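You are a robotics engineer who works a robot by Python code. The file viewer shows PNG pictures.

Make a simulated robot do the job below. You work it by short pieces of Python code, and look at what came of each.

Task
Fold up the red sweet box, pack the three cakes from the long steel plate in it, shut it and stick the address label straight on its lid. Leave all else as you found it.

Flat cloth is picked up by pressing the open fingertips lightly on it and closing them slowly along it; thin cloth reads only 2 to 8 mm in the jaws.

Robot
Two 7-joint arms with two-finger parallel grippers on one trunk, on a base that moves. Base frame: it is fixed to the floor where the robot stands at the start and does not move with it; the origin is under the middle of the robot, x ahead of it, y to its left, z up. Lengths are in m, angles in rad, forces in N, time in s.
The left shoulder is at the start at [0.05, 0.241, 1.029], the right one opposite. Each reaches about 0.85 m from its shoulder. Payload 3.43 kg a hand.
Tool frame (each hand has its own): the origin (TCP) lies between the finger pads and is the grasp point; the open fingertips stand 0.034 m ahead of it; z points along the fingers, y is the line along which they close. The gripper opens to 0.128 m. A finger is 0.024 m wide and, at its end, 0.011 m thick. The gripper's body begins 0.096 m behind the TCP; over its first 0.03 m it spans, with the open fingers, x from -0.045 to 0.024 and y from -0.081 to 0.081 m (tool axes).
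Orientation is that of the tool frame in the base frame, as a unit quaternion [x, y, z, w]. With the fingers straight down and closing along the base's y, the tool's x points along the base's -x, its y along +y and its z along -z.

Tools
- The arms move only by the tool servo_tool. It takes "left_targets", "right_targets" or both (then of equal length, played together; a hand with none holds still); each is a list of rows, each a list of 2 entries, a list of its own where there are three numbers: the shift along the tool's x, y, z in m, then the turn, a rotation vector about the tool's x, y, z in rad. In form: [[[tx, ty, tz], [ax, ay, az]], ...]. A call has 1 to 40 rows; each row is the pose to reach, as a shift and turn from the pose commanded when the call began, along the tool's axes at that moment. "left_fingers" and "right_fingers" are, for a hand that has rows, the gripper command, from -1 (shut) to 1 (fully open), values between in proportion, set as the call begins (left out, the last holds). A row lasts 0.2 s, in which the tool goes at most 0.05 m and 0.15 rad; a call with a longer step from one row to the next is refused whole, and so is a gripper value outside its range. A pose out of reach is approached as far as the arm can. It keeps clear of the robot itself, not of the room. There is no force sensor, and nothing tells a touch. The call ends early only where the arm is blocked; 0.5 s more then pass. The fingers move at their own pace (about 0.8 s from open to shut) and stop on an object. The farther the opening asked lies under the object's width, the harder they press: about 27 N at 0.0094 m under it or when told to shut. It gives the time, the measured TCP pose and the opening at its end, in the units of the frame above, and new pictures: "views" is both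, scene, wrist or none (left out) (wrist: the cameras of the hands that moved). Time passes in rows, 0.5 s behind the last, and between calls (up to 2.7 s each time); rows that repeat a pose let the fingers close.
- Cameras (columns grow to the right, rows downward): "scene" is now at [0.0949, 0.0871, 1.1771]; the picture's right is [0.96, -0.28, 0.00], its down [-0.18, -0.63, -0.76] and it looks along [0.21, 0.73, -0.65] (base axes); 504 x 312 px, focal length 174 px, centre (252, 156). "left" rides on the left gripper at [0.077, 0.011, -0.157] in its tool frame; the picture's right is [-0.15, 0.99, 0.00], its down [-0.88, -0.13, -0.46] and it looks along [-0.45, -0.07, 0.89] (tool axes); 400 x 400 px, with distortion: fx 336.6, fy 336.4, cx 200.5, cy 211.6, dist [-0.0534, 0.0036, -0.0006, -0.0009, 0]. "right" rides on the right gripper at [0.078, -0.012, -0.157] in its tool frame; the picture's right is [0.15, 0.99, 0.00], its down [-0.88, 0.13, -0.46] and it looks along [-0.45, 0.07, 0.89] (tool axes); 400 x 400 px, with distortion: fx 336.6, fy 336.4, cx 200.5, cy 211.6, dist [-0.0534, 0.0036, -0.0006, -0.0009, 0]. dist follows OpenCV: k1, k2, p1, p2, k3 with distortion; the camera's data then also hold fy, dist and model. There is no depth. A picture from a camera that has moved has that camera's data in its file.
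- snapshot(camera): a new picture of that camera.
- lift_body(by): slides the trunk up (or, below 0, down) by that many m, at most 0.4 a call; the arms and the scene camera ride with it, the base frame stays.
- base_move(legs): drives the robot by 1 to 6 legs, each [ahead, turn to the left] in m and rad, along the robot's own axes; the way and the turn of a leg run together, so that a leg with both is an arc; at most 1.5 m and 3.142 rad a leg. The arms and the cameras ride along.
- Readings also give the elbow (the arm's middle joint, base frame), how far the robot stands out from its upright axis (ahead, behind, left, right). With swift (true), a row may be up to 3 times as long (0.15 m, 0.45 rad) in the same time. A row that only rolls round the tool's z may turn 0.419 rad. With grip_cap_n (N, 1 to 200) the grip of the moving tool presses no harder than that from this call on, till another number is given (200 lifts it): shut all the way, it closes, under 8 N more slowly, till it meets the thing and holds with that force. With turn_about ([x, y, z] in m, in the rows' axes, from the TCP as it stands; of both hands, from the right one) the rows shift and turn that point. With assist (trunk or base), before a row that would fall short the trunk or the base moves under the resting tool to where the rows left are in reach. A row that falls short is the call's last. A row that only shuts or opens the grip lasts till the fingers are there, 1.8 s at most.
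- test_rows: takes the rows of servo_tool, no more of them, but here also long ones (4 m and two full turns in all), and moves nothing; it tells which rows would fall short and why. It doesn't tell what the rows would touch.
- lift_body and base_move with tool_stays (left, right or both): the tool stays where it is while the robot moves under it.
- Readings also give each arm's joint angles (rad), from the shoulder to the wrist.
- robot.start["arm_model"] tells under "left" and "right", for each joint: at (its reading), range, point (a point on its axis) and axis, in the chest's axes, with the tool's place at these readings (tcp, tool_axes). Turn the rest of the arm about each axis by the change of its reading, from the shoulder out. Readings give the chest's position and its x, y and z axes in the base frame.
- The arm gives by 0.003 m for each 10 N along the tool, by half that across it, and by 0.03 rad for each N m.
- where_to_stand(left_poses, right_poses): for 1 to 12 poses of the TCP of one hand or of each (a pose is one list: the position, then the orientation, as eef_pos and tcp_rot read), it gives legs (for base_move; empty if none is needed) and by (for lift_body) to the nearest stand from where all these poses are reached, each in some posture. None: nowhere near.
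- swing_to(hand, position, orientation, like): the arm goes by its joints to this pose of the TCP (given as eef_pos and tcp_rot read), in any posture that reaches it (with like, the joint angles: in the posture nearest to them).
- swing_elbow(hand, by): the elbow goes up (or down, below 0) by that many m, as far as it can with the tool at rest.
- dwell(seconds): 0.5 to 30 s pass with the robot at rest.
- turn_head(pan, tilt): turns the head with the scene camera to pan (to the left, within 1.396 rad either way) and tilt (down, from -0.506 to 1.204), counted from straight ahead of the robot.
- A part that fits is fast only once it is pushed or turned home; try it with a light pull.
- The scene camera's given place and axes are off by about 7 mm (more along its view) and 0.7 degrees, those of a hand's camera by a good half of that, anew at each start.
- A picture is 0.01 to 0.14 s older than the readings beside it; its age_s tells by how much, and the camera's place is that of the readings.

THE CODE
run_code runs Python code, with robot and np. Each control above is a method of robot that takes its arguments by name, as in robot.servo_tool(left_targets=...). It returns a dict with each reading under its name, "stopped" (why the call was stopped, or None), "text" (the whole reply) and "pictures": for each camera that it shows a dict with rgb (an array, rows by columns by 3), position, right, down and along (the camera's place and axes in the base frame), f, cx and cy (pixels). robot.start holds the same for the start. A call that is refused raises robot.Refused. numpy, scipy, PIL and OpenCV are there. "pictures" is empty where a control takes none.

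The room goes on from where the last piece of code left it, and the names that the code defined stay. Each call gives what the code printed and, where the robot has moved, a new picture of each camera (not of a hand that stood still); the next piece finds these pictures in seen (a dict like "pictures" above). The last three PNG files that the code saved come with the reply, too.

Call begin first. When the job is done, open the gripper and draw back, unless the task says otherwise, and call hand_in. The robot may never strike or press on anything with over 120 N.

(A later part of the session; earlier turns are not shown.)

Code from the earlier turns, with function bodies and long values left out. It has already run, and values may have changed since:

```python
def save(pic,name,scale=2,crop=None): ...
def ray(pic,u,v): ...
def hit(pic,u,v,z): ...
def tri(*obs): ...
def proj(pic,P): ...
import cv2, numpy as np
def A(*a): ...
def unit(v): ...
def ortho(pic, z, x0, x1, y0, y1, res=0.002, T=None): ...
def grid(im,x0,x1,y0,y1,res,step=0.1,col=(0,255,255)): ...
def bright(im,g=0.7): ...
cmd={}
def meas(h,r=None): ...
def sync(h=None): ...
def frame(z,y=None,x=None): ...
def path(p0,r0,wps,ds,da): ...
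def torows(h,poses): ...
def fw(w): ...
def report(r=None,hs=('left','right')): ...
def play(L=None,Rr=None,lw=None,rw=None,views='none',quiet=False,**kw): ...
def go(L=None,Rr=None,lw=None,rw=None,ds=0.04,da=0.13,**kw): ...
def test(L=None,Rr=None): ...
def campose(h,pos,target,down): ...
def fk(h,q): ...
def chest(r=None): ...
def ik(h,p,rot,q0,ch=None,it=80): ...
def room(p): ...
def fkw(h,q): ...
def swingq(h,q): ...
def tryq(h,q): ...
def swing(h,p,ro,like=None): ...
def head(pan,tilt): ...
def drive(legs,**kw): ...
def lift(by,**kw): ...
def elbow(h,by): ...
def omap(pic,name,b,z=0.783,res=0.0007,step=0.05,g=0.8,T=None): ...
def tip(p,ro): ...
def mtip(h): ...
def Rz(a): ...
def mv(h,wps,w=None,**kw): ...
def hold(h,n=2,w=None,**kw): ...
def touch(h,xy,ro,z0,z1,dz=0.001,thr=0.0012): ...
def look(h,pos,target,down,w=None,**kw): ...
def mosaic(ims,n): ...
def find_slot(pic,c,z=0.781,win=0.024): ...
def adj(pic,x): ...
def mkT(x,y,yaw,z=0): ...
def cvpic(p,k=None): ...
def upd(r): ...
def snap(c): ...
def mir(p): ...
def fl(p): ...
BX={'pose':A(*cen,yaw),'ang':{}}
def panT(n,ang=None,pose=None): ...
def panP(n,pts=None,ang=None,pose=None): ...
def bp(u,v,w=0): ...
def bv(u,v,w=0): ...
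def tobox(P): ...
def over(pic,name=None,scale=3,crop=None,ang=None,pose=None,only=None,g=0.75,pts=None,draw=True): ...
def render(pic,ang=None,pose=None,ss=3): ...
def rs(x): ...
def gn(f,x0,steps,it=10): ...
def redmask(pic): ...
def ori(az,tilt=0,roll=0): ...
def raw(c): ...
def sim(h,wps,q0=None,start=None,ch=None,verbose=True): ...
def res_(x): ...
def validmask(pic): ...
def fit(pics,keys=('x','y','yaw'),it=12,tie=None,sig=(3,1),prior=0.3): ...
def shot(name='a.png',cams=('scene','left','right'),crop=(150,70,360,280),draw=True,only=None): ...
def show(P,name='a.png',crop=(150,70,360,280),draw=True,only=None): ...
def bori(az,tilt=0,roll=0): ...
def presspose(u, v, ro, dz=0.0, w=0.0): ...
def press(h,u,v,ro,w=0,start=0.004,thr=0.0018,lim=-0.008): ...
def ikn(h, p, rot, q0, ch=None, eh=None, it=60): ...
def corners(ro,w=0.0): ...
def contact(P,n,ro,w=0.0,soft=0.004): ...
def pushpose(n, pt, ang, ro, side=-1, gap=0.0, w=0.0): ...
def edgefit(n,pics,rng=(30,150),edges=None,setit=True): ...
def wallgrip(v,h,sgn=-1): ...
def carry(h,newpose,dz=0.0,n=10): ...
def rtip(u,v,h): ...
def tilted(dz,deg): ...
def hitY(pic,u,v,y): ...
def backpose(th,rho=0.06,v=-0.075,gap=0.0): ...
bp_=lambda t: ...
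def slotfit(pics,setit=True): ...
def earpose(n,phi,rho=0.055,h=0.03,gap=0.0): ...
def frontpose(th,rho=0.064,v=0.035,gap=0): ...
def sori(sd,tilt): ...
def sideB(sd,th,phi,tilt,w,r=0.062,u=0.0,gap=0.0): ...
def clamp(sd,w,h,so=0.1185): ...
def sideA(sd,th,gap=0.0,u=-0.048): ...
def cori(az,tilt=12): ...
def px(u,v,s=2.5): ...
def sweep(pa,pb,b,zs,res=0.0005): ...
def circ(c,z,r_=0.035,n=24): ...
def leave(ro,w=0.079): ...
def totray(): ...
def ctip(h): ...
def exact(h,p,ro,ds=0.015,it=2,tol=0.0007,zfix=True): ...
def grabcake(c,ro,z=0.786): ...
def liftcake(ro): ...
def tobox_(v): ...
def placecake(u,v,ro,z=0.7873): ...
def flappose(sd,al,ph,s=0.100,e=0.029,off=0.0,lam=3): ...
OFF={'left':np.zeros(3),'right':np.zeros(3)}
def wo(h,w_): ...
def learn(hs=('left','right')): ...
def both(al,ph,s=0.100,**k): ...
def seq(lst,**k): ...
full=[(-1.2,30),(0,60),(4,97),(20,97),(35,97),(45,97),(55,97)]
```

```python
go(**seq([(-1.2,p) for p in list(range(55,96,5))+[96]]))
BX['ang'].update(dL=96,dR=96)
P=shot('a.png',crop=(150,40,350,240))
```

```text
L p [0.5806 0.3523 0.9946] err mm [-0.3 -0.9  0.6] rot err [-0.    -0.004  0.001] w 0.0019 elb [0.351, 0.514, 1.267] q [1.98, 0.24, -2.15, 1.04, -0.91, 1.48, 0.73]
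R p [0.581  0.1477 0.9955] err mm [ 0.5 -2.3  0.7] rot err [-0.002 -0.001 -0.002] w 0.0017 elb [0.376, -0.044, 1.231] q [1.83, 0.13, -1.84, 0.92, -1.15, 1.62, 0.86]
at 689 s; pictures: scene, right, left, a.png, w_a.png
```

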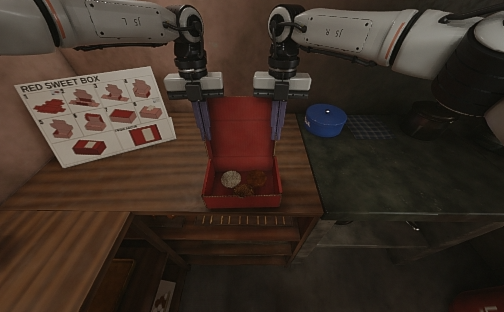

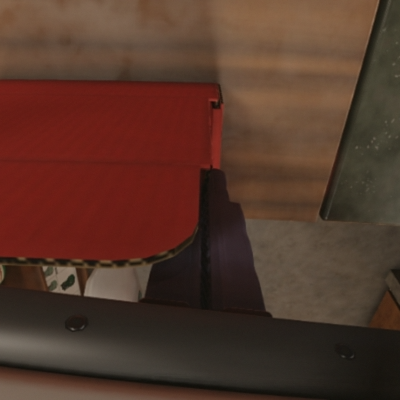

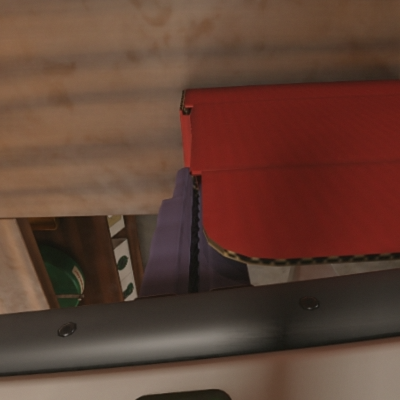

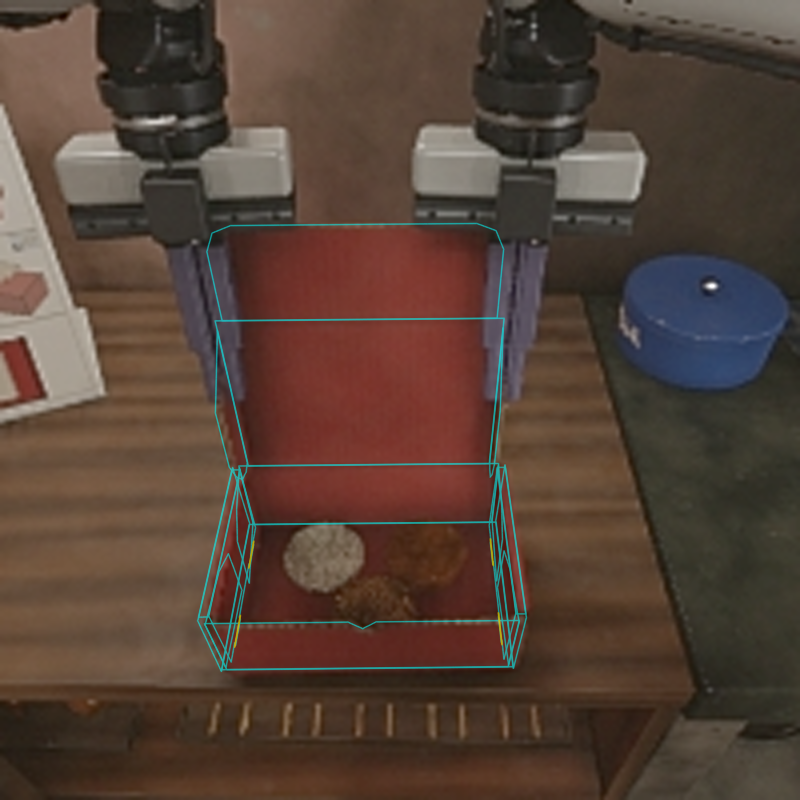

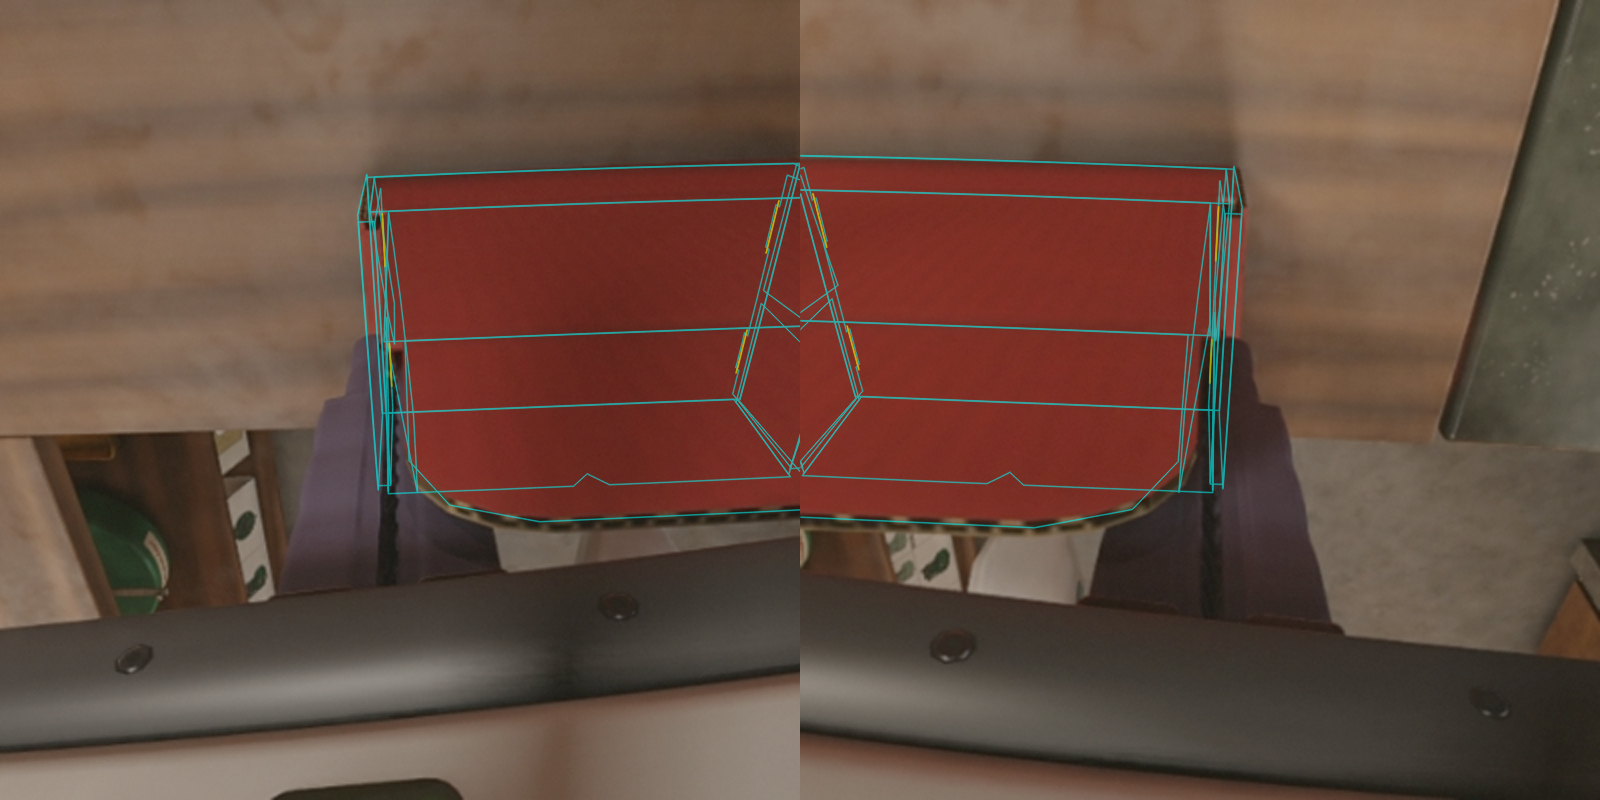

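```python
go(**seq([(a,97) for a in (2,5,8,11,14,17,20,23,26,28)]))
BX['ang'].update(lid=28)
P=shot('a.png',crop=(150,60,350,240))
```

```text
L p [0.5169 0.3524 0.9675] err mm [-0.5 -0.   0.3] rot err [ 0.004 -0.    -0.002] w 0.0019 elb [0.304, 0.604, 1.3] q [2.17, 0.54, -2.18, 1.98, -1.61, 1.03, 1.52]
R p [0.5169 0.1492 0.9677] err mm [-0.  -1.1 -0.3] rot err [0.005 0.001 0.007] w 0.0017 elb [0.34, -0.13, 1.278] q [2.02, 0.39, -2.0, 1.88, -1.65, 1.16, 1.61]
at 692 s; pictures: scene, right, left, a.png, w_a.png
```

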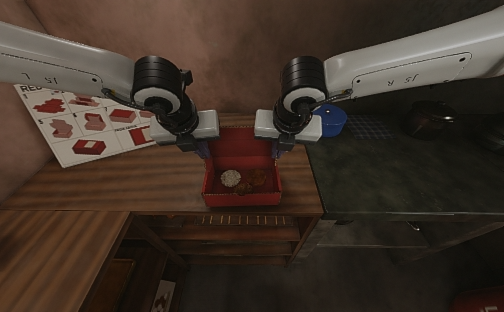

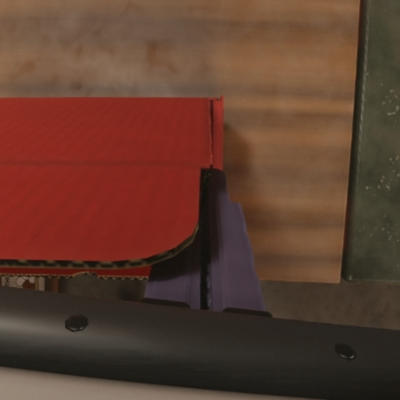

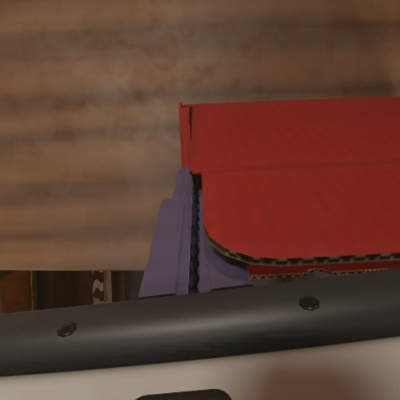

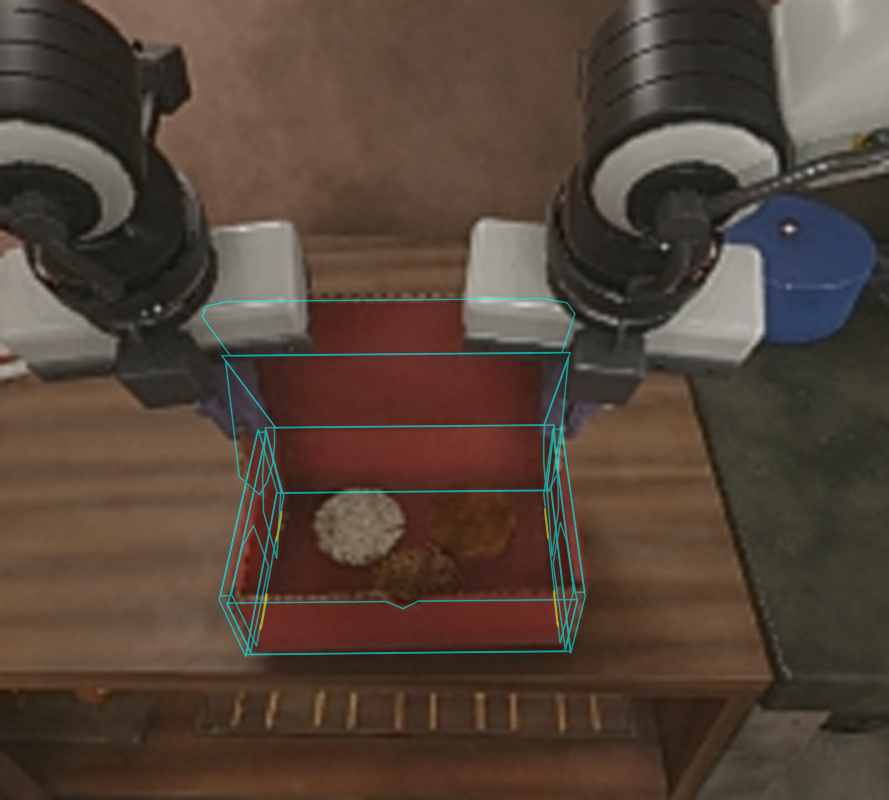

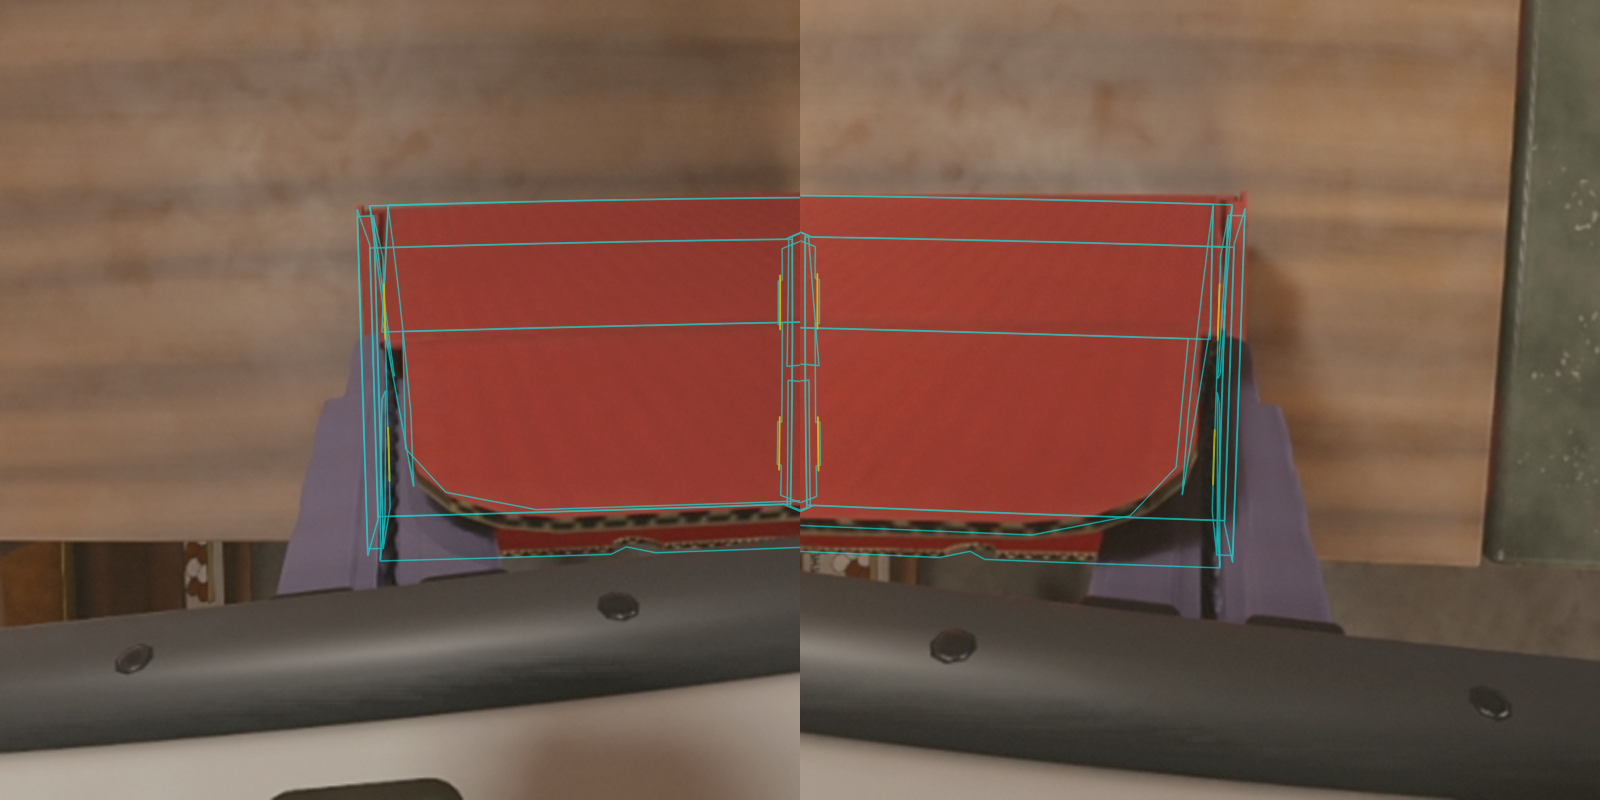

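```python
go(**seq([(a,96) for a in (31,34,37,40,43,45)]))
BX['ang'].update(lid=45)
P=shot('a.png',crop=(150,60,350,240))
```

```text
L p [0.4885 0.3521 0.9404] err mm [-0.8 -0.7  2.2] rot err [ 0.005 -0.003  0.001] w 0.0019 elb [0.314, 0.608, 1.274] q [2.06, 0.56, -2.23, 2.29, -2.27, 1.16, 2.05]
R p [0.49   0.1478 0.9388] err mm [ 1.1 -1.9 -0.2] rot err [ 0.002 -0.003  0.004] w 0.0017 elb [0.35, -0.108, 1.276] q [2.0, 0.34, -2.13, 2.18, -2.18, 1.22, 2.13]
at 693 s; pictures: scene, right, left, a.png, w_a.png
```

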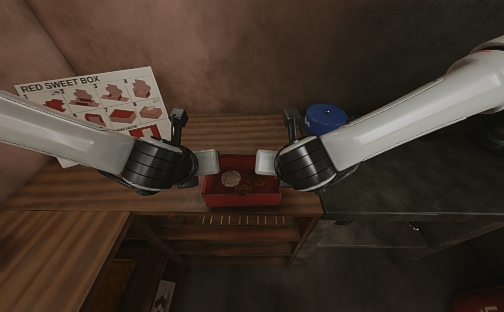

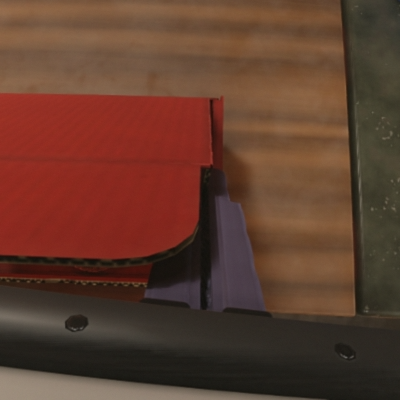

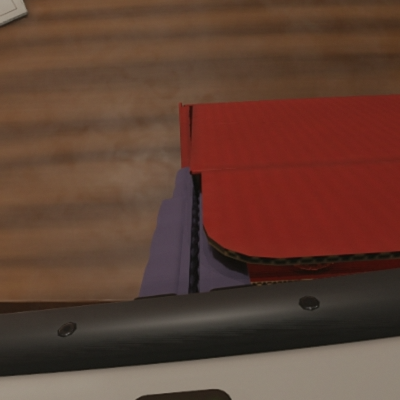

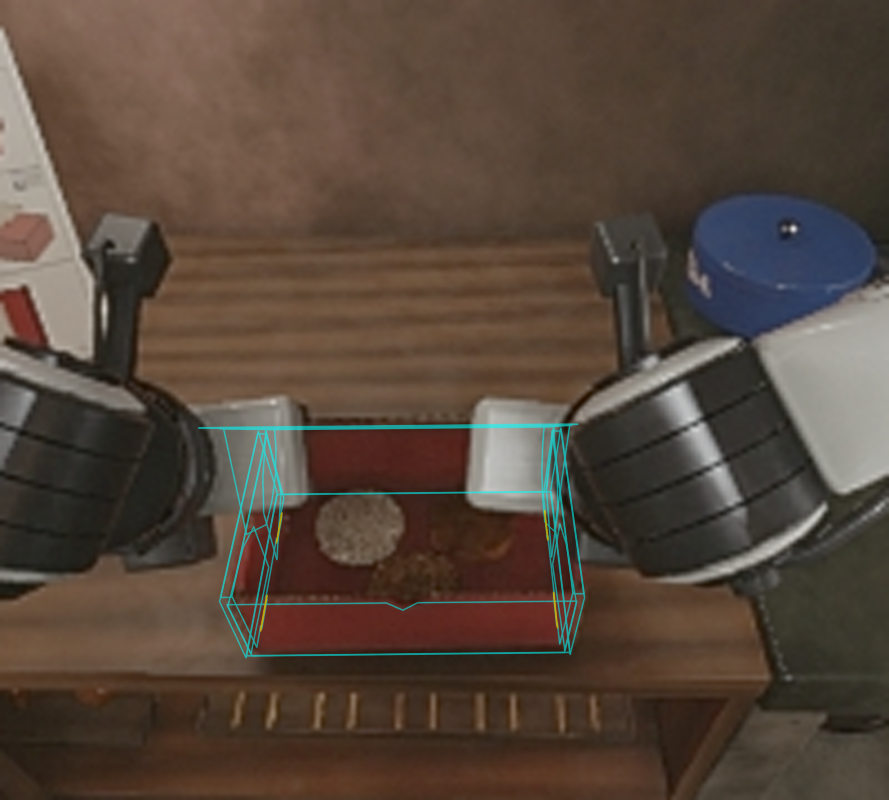

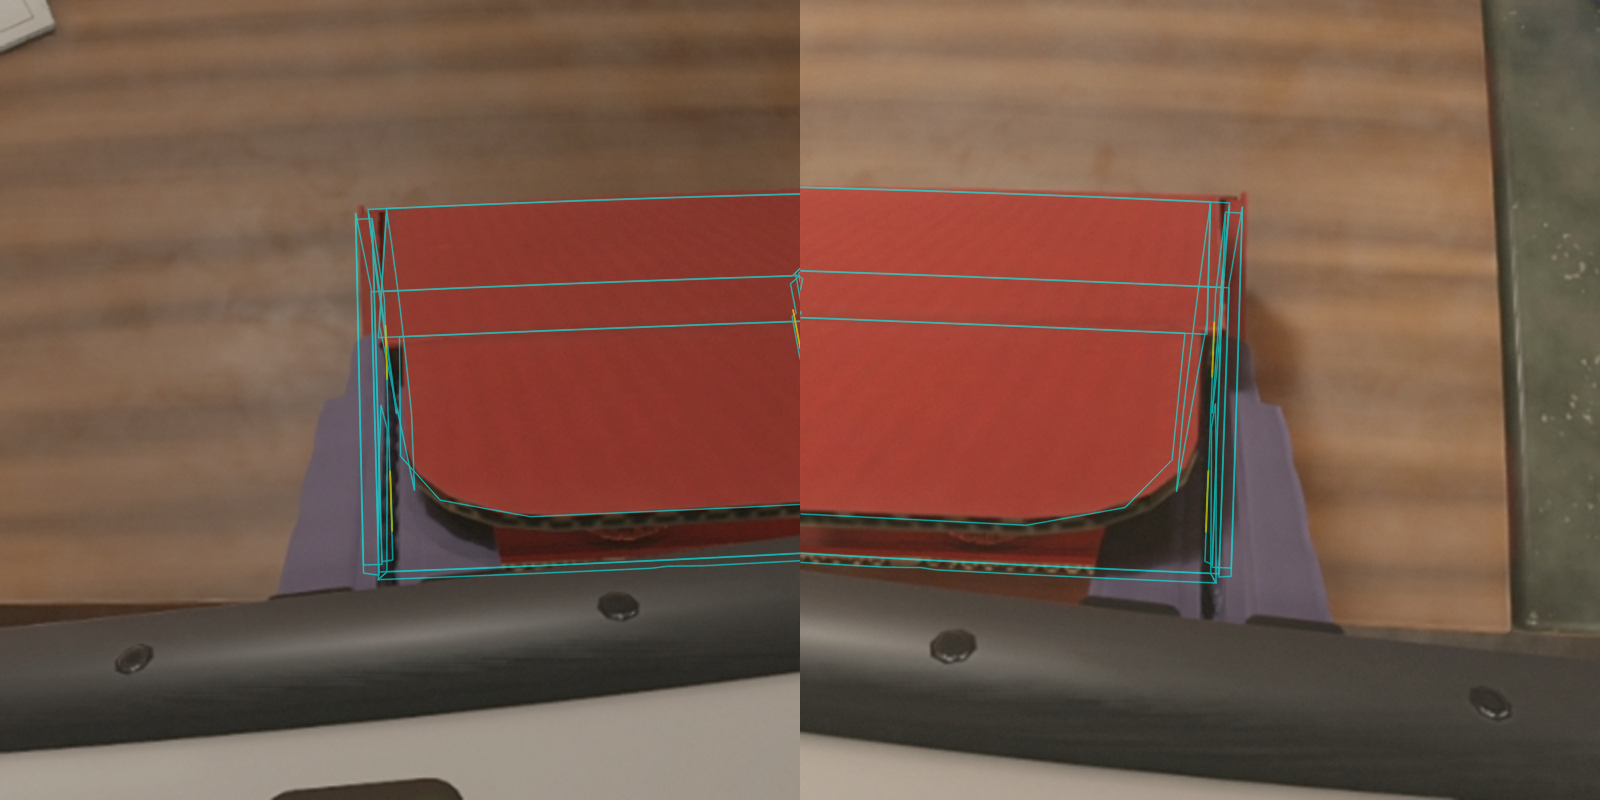

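```python
t_=test(**seq([(a,95) for a in (50,55,58,61)]))
if 'every row is in reach' in t_['text']:
    go(**seq([(a,95) for a in (48,51,54,57,59,61)])); BX['ang'].update(lid=61)
P=shot('a.png',crop=(150,60,350,240))
```

```text
every row is in reach
L p [0.4704 0.3527 0.9057] err mm [-1.2 -0.6  1.3] rot err [-0.    -0.007  0.   ] w 0.0019 elb [0.349, 0.579, 1.219] q [1.83, 0.45, -2.37, 2.4, -2.82, 1.51, 2.38]
R p [0.471  0.1484 0.9056] err mm [-0.3 -0.7  0.4] rot err [ 0.003 -0.007 -0.001] w 0.0017 elb [0.374, -0.063, 1.229] q [1.84, 0.17, -2.29, 2.28, -2.62, 1.54, 2.49]
at 695 s; pictures: scene, right, left, a.png, w_a.png
```

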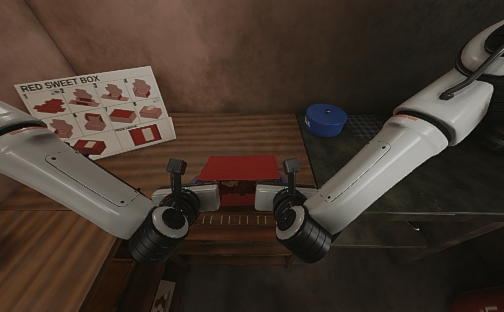

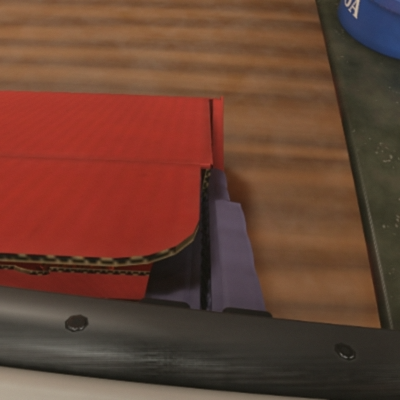

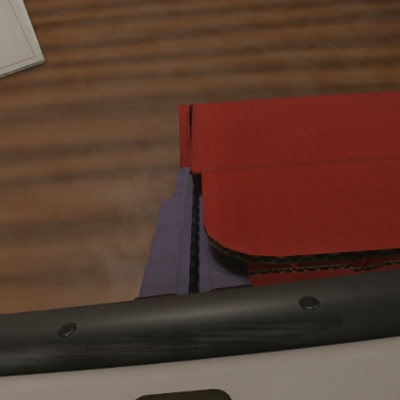

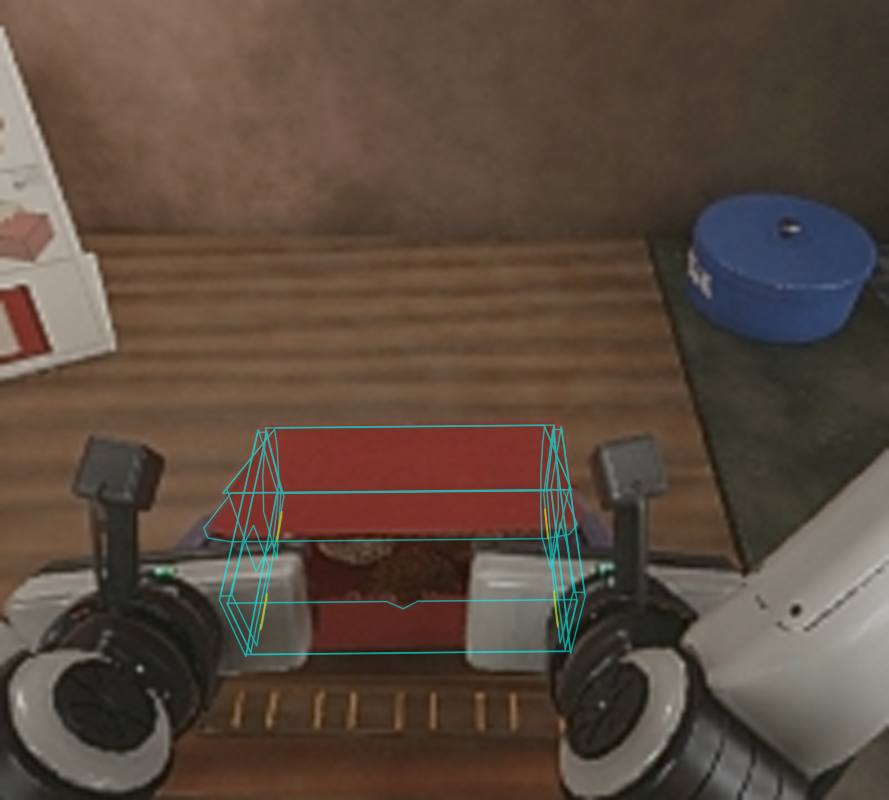

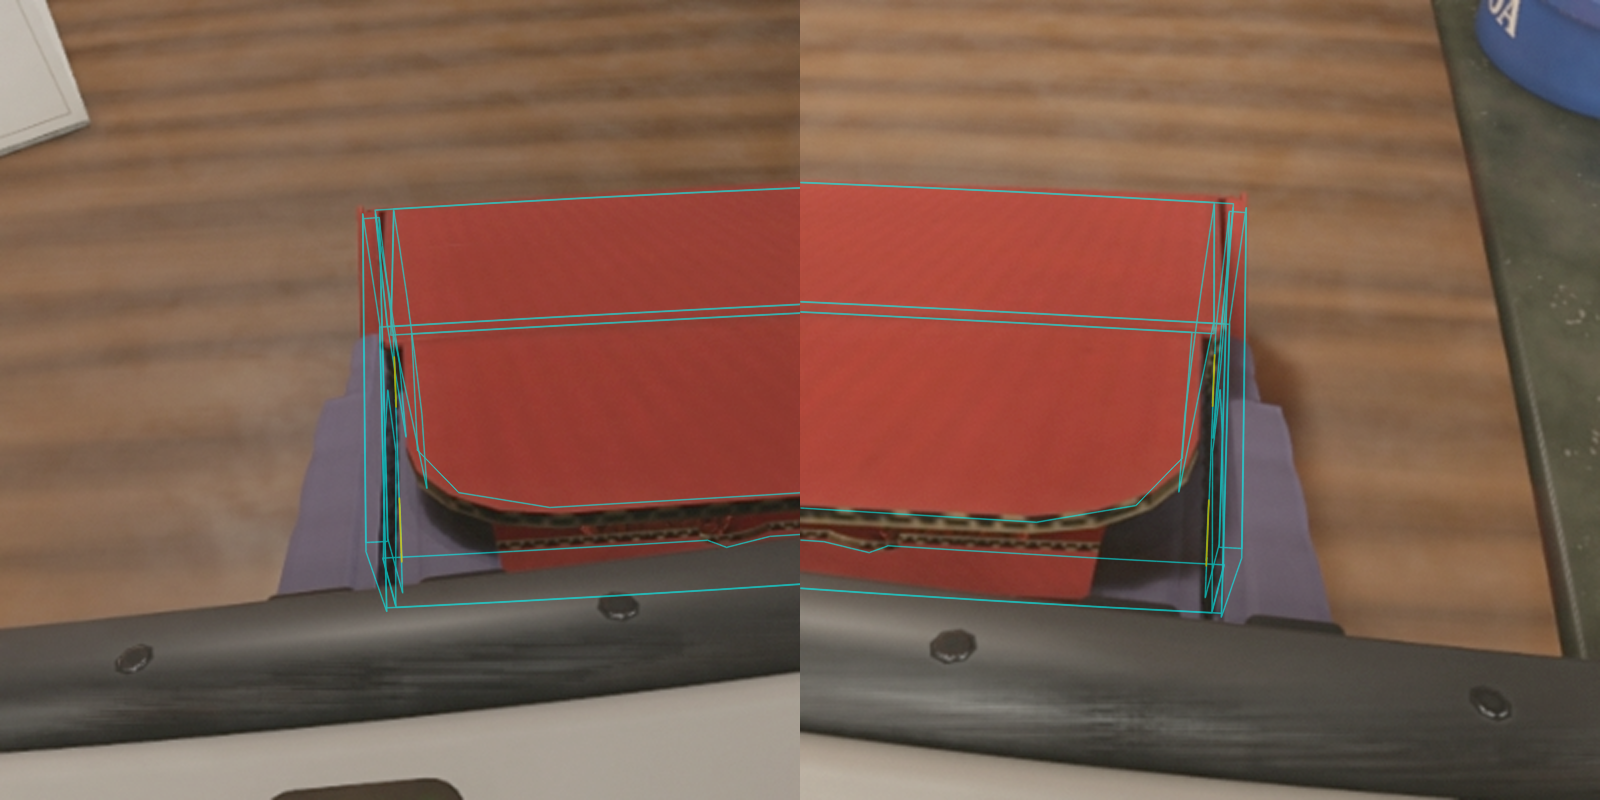

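```python
go(**seq([(58,94),(55,92),(52,90)]),quiet=True); BX['ang'].update(lid=52,dL=90,dR=90)
hold('right',1,w=0.016,grip_cap_n=200)
wR=[wo('right',flappose(-1,52,90,s,off=-0.0013)) for s in (0.12,0.145)]
test(Rr=wR)
mv('right',wR,ds=0.012)
P=shot('a.png',crop=(150,60,350,240))
```

```text
R p [0.4797 0.1459 0.9261] err mm [-0.3 -1.   1.3] rot err [-0.002 -0.001  0.002] w 0.0158 elb [0.352, -0.089, 1.27] q [1.99, 0.26, -2.22, 2.25, -2.37, 1.32, 2.23]
every row is in reach
R p [0.4459 0.145  0.9533] err mm [ 0.4 -1.7 -0.5] rot err [-0.002 -0.001  0.002] w 0.0158 elb [0.35, -0.089, 1.289] q [2.05, 0.26, -2.14, 2.37, -2.28, 1.4, 2.27]
at 699 s; pictures: scene, right, left, a.png, w_a.png
```

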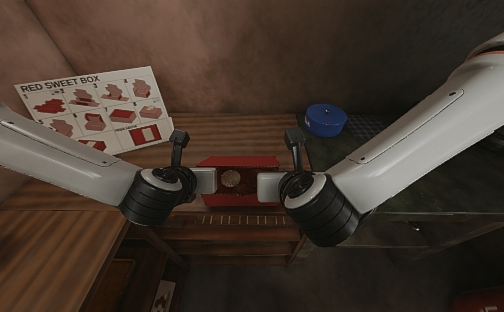

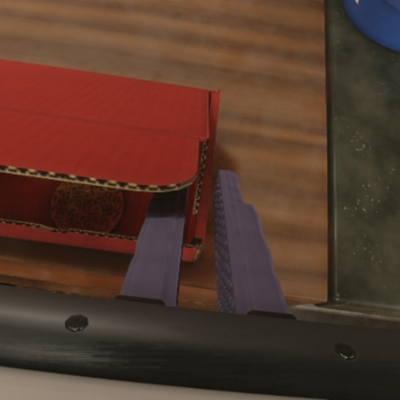

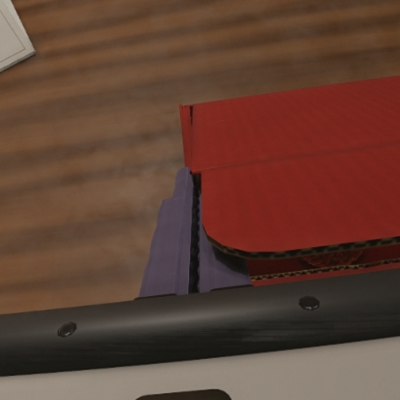

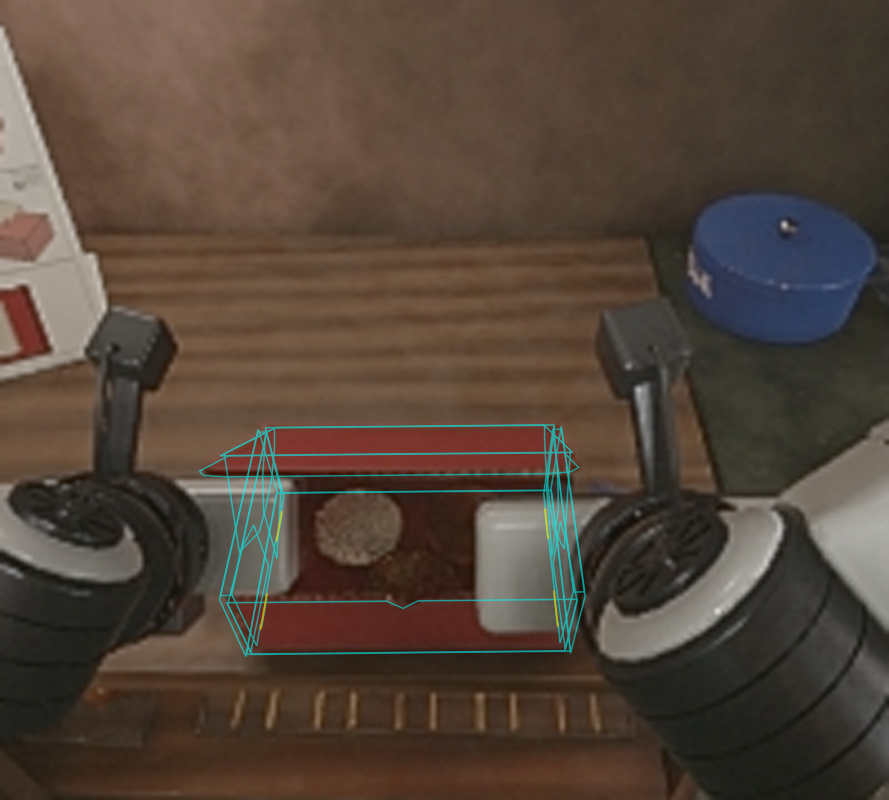

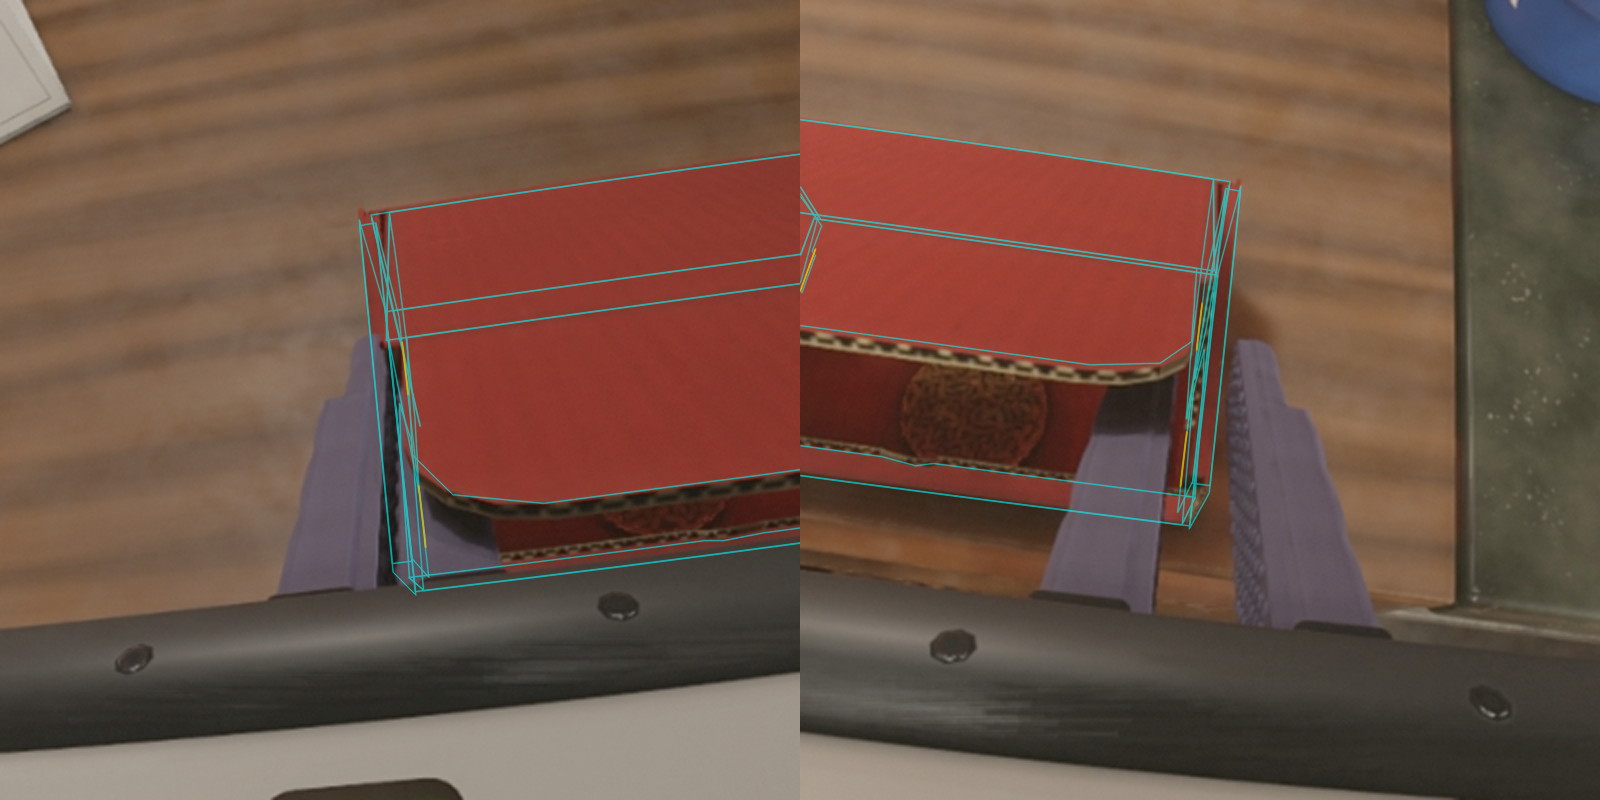

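```python
def tuckpose(al,th,t=0.05,vin=0.076,sgn=-1,sd=-1,off=-0.0013,yawd=0):
    ang=dict(BX['ang']); ang['lid']=al; ang['T']=th
    T=panT('T',ang); p=T[:3,:3]@A(0.295+t,sd*vin,off)+T[:3,3]
    y_=np.radians(yawd)
    return tip(p,frame(-sd*T[:3,1]*np.cos(y_)-T[:3,0]*np.sin(y_),x=sgn*T[:3,0]))
p0,r0=cmd['right']
out=(p0+A(0,-0.12,0.0),r0)
for sgn in (1,-1):
    print('sgn',sgn)
    mid=tip((0.44,0.06,0.97),ori(55,70,0))
    sim('right',[out,mid,tuckpose(52,0,vin=0.14,sgn=sgn),tuckpose(52,0,sgn=sgn),tuckpose(52,30,sgn=sgn),tuckpose(52,60,sgn=sgn),tuckpose(52,95,sgn=sgn)])
```

```text
sgn 1
  sim r [ 1.86  0.88 -2.07  2.49 -2.49  1.38  1.81] err 0.0199 min|q6| 1.33 elb [ 0.28 -0.25  1.21] wr [0.29 0.03 1.12]
  sim r [-0.26  1.8  -0.26  2.36 -2.33 -0.2   0.48] err 0.0369 min|q6| 0.04 elb [ 0.11 -0.33  1.22] wr [ 0.29 -0.15  1.06]
  sim r [-1.13  2.55  0.12  1.67 -2.16 -1.41 -0.45] err 0.0006 min|q6| 0.26 elb [ 0.32 -0.2   1.25] wr [ 0.45 -0.16  0.99]
  sim r [-1.13  2.55  0.29  1.79 -2.13 -1.19 -0.46] err 0.0118 min|q6| 1.19 elb [ 0.32 -0.19  1.25] wr [ 0.45 -0.1   1.  ]
  sim r [-1.13  2.55  0.25  1.84 -2.11 -1.17 -1.05] err 0.0241 min|q6| 1.17 elb [ 0.32 -0.19  1.25] wr [ 0.43 -0.1   0.99]
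  sim r [-1.13  2.55  0.22  1.85 -2.11 -1.15 -1.6 ] err 0.0429 min|q6| 1.15 elb [ 0.32 -0.19  1.25] wr [ 0.42 -0.1   0.99]
  sim r [-1.13  2.55  0.22  1.83 -2.11 -1.12 -2.19] err 0.0655 min|q6| 1.12 elb [ 0.32 -0.19  1.25] wr [ 0.43 -0.11  0.99]
sgn -1
  sim r [ 1.86  0.88 -2.07  2.49 -2.49  1.38  1.81] err 0.0199 min|q6| 1.33 elb [ 0.28 -0.25  1.21] wr [0.29 0.03 1.12]
  sim r [-0.26  1.8  -0.26  2.36 -2.33 -0.2   0.48] err 0.0369 min|q6| 0.04 elb [ 0.11 -0.33  1.22] wr [ 0.29 -0.15  1.06]
  sim r [-1.13  2.55  0.12  1.67 -2.16 -1.41  2.69] err 0.0006 min|q6| 0.24 elb [ 0.32 -0.2   1.25] wr [ 0.45 -0.16  0.99]
  sim r [-1.13  2.55  0.29  1.79 -2.13 -1.19  2.68] err 0.0118 min|q6| 1.19 elb [ 0.32 -0.19  1.25] wr [ 0.45 -0.1   1.  ]
  sim r [-1.13  2.55  0.25  1.84 -2.11 -1.17  2.09] err 0.0241 min|q6| 1.17 elb [ 0.32 -0.19  1.25] wr [ 0.43 -0.1   0.99]
  sim r [-1.13  2.55  0.22  1.85 -2.11 -1.15  1.54] err 0.0429 min|q6| 1.15 elb [ 0.32 -0.19  1.25] wr [ 0.42 -0.1   0.99]
  sim r [-1.13  2.55  0.22  1.83 -2.11 -1.12  0.95] err 0.0656 min|q6| 1.12 elb [ 0.32 -0.19  1.25] wr [ 0.43 -0.11  0.99]
at 699 s; pictures: none, as the robot has not moved
```

```python
hold('left',1,w=0.016,grip_cap_n=200)
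r=upd(robot.dwell(seconds=2))
P=shot('a.png',crop=(150,60,350,240))
```

```text
L p [0.4822 0.3573 0.9253] err mm [1.8 1.6 1.3] rot err [-0.     0.003 -0.004] w 0.016 elb [0.324, 0.609, 1.253] q [1.97, 0.56, -2.27, 2.37, -2.52, 1.28, 2.09]
at 702 s; pictures: scene, left, a.png, w_a.png
```

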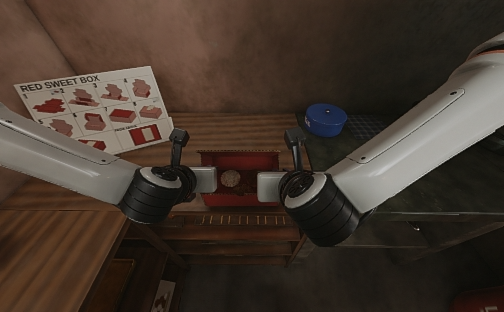

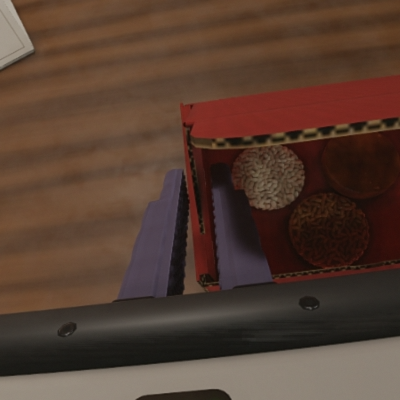

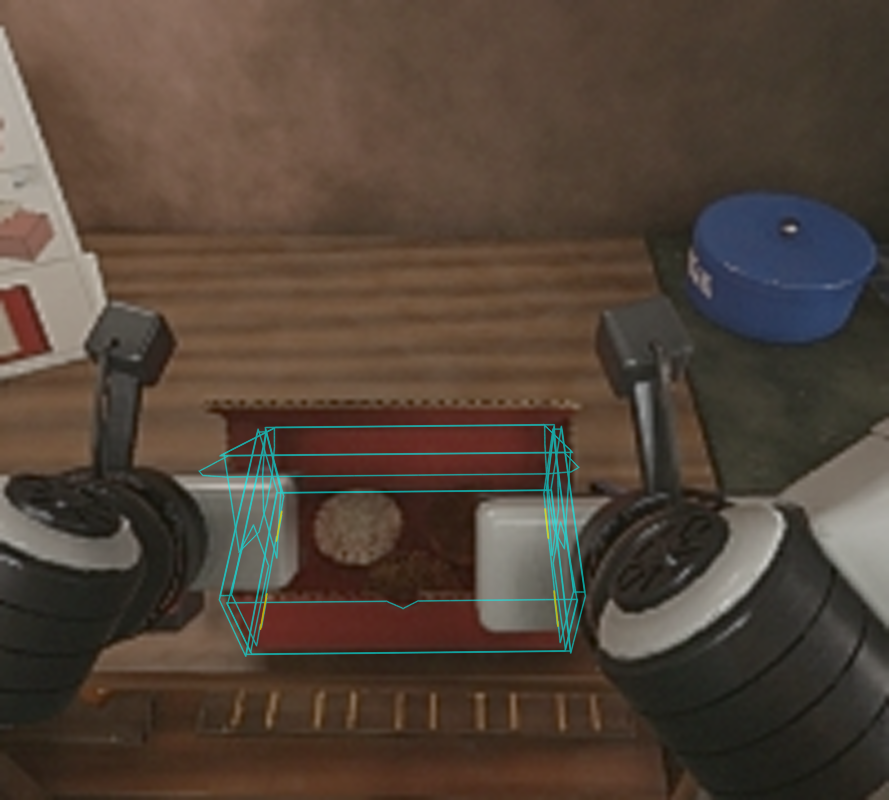

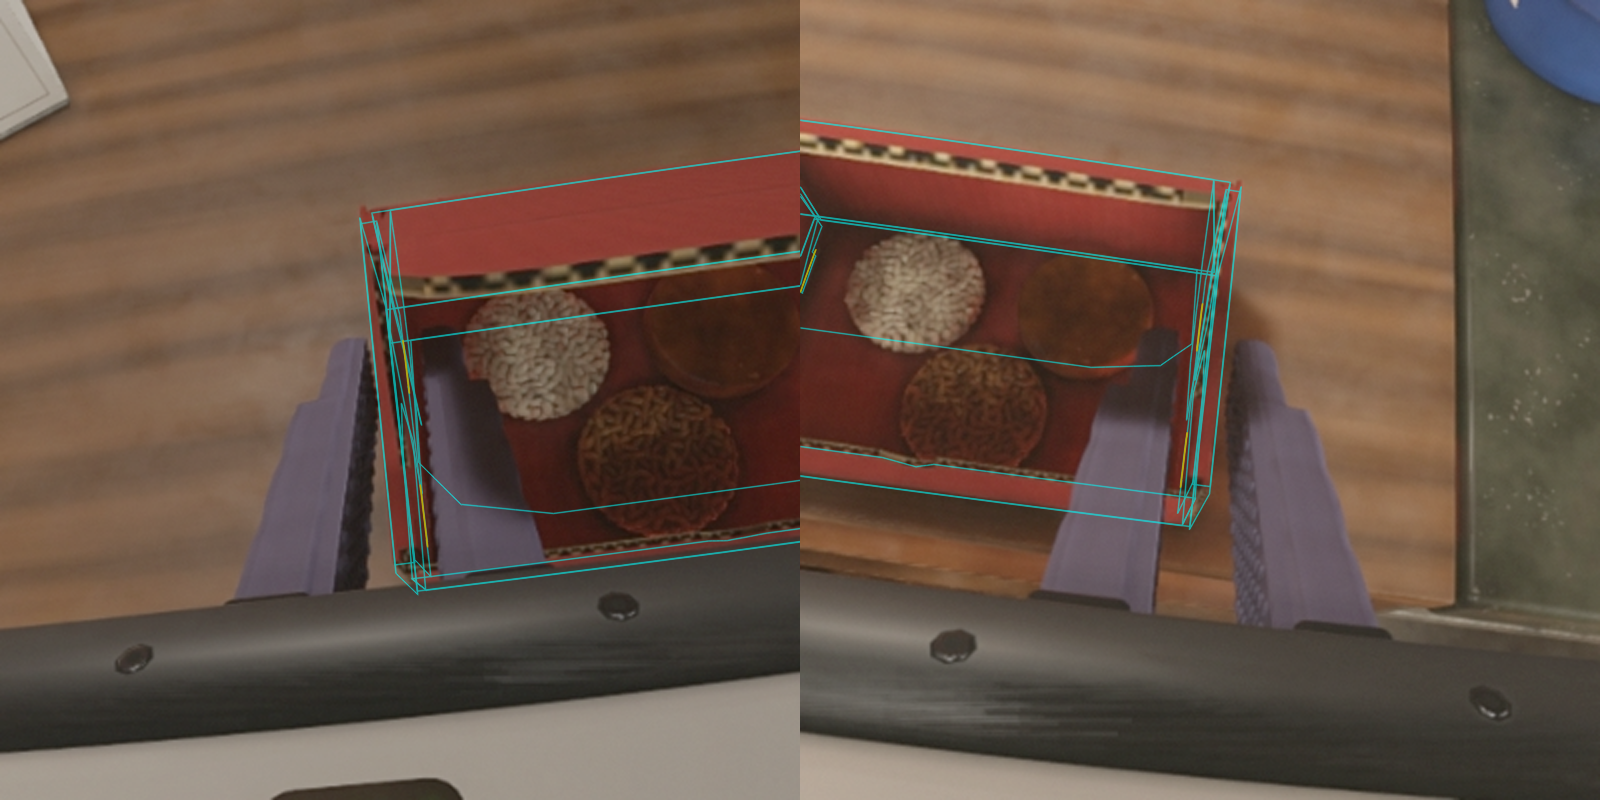

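```python
def scan(pics,key,vals):
    ms=[redmask(p) for p in pics]; vs=[validmask(p) for p in pics]; out=[]
    for v_ in vals:
        a=dict(BX['ang']); a[key]=v_
        out.append(sum((((render(p,a)>0.5)*1.-m)**2*o).sum() for p,m,o in zip(pics,ms,vs)))
    return vals[int(np.argmin(out))]
BX['ang'].update(lid=41,dL=88,dR=88)
show(P,'a.png',(150,60,350,240))
r=upd(robot.dwell(seconds=1.5)); pl2=snap('left')
save(np.hstack([P['left']['rgb'],pl2['rgb']]),'b.png',2)
```

```text
at 703 s; pictures: scene, a.png, w_a.png, b.png
```

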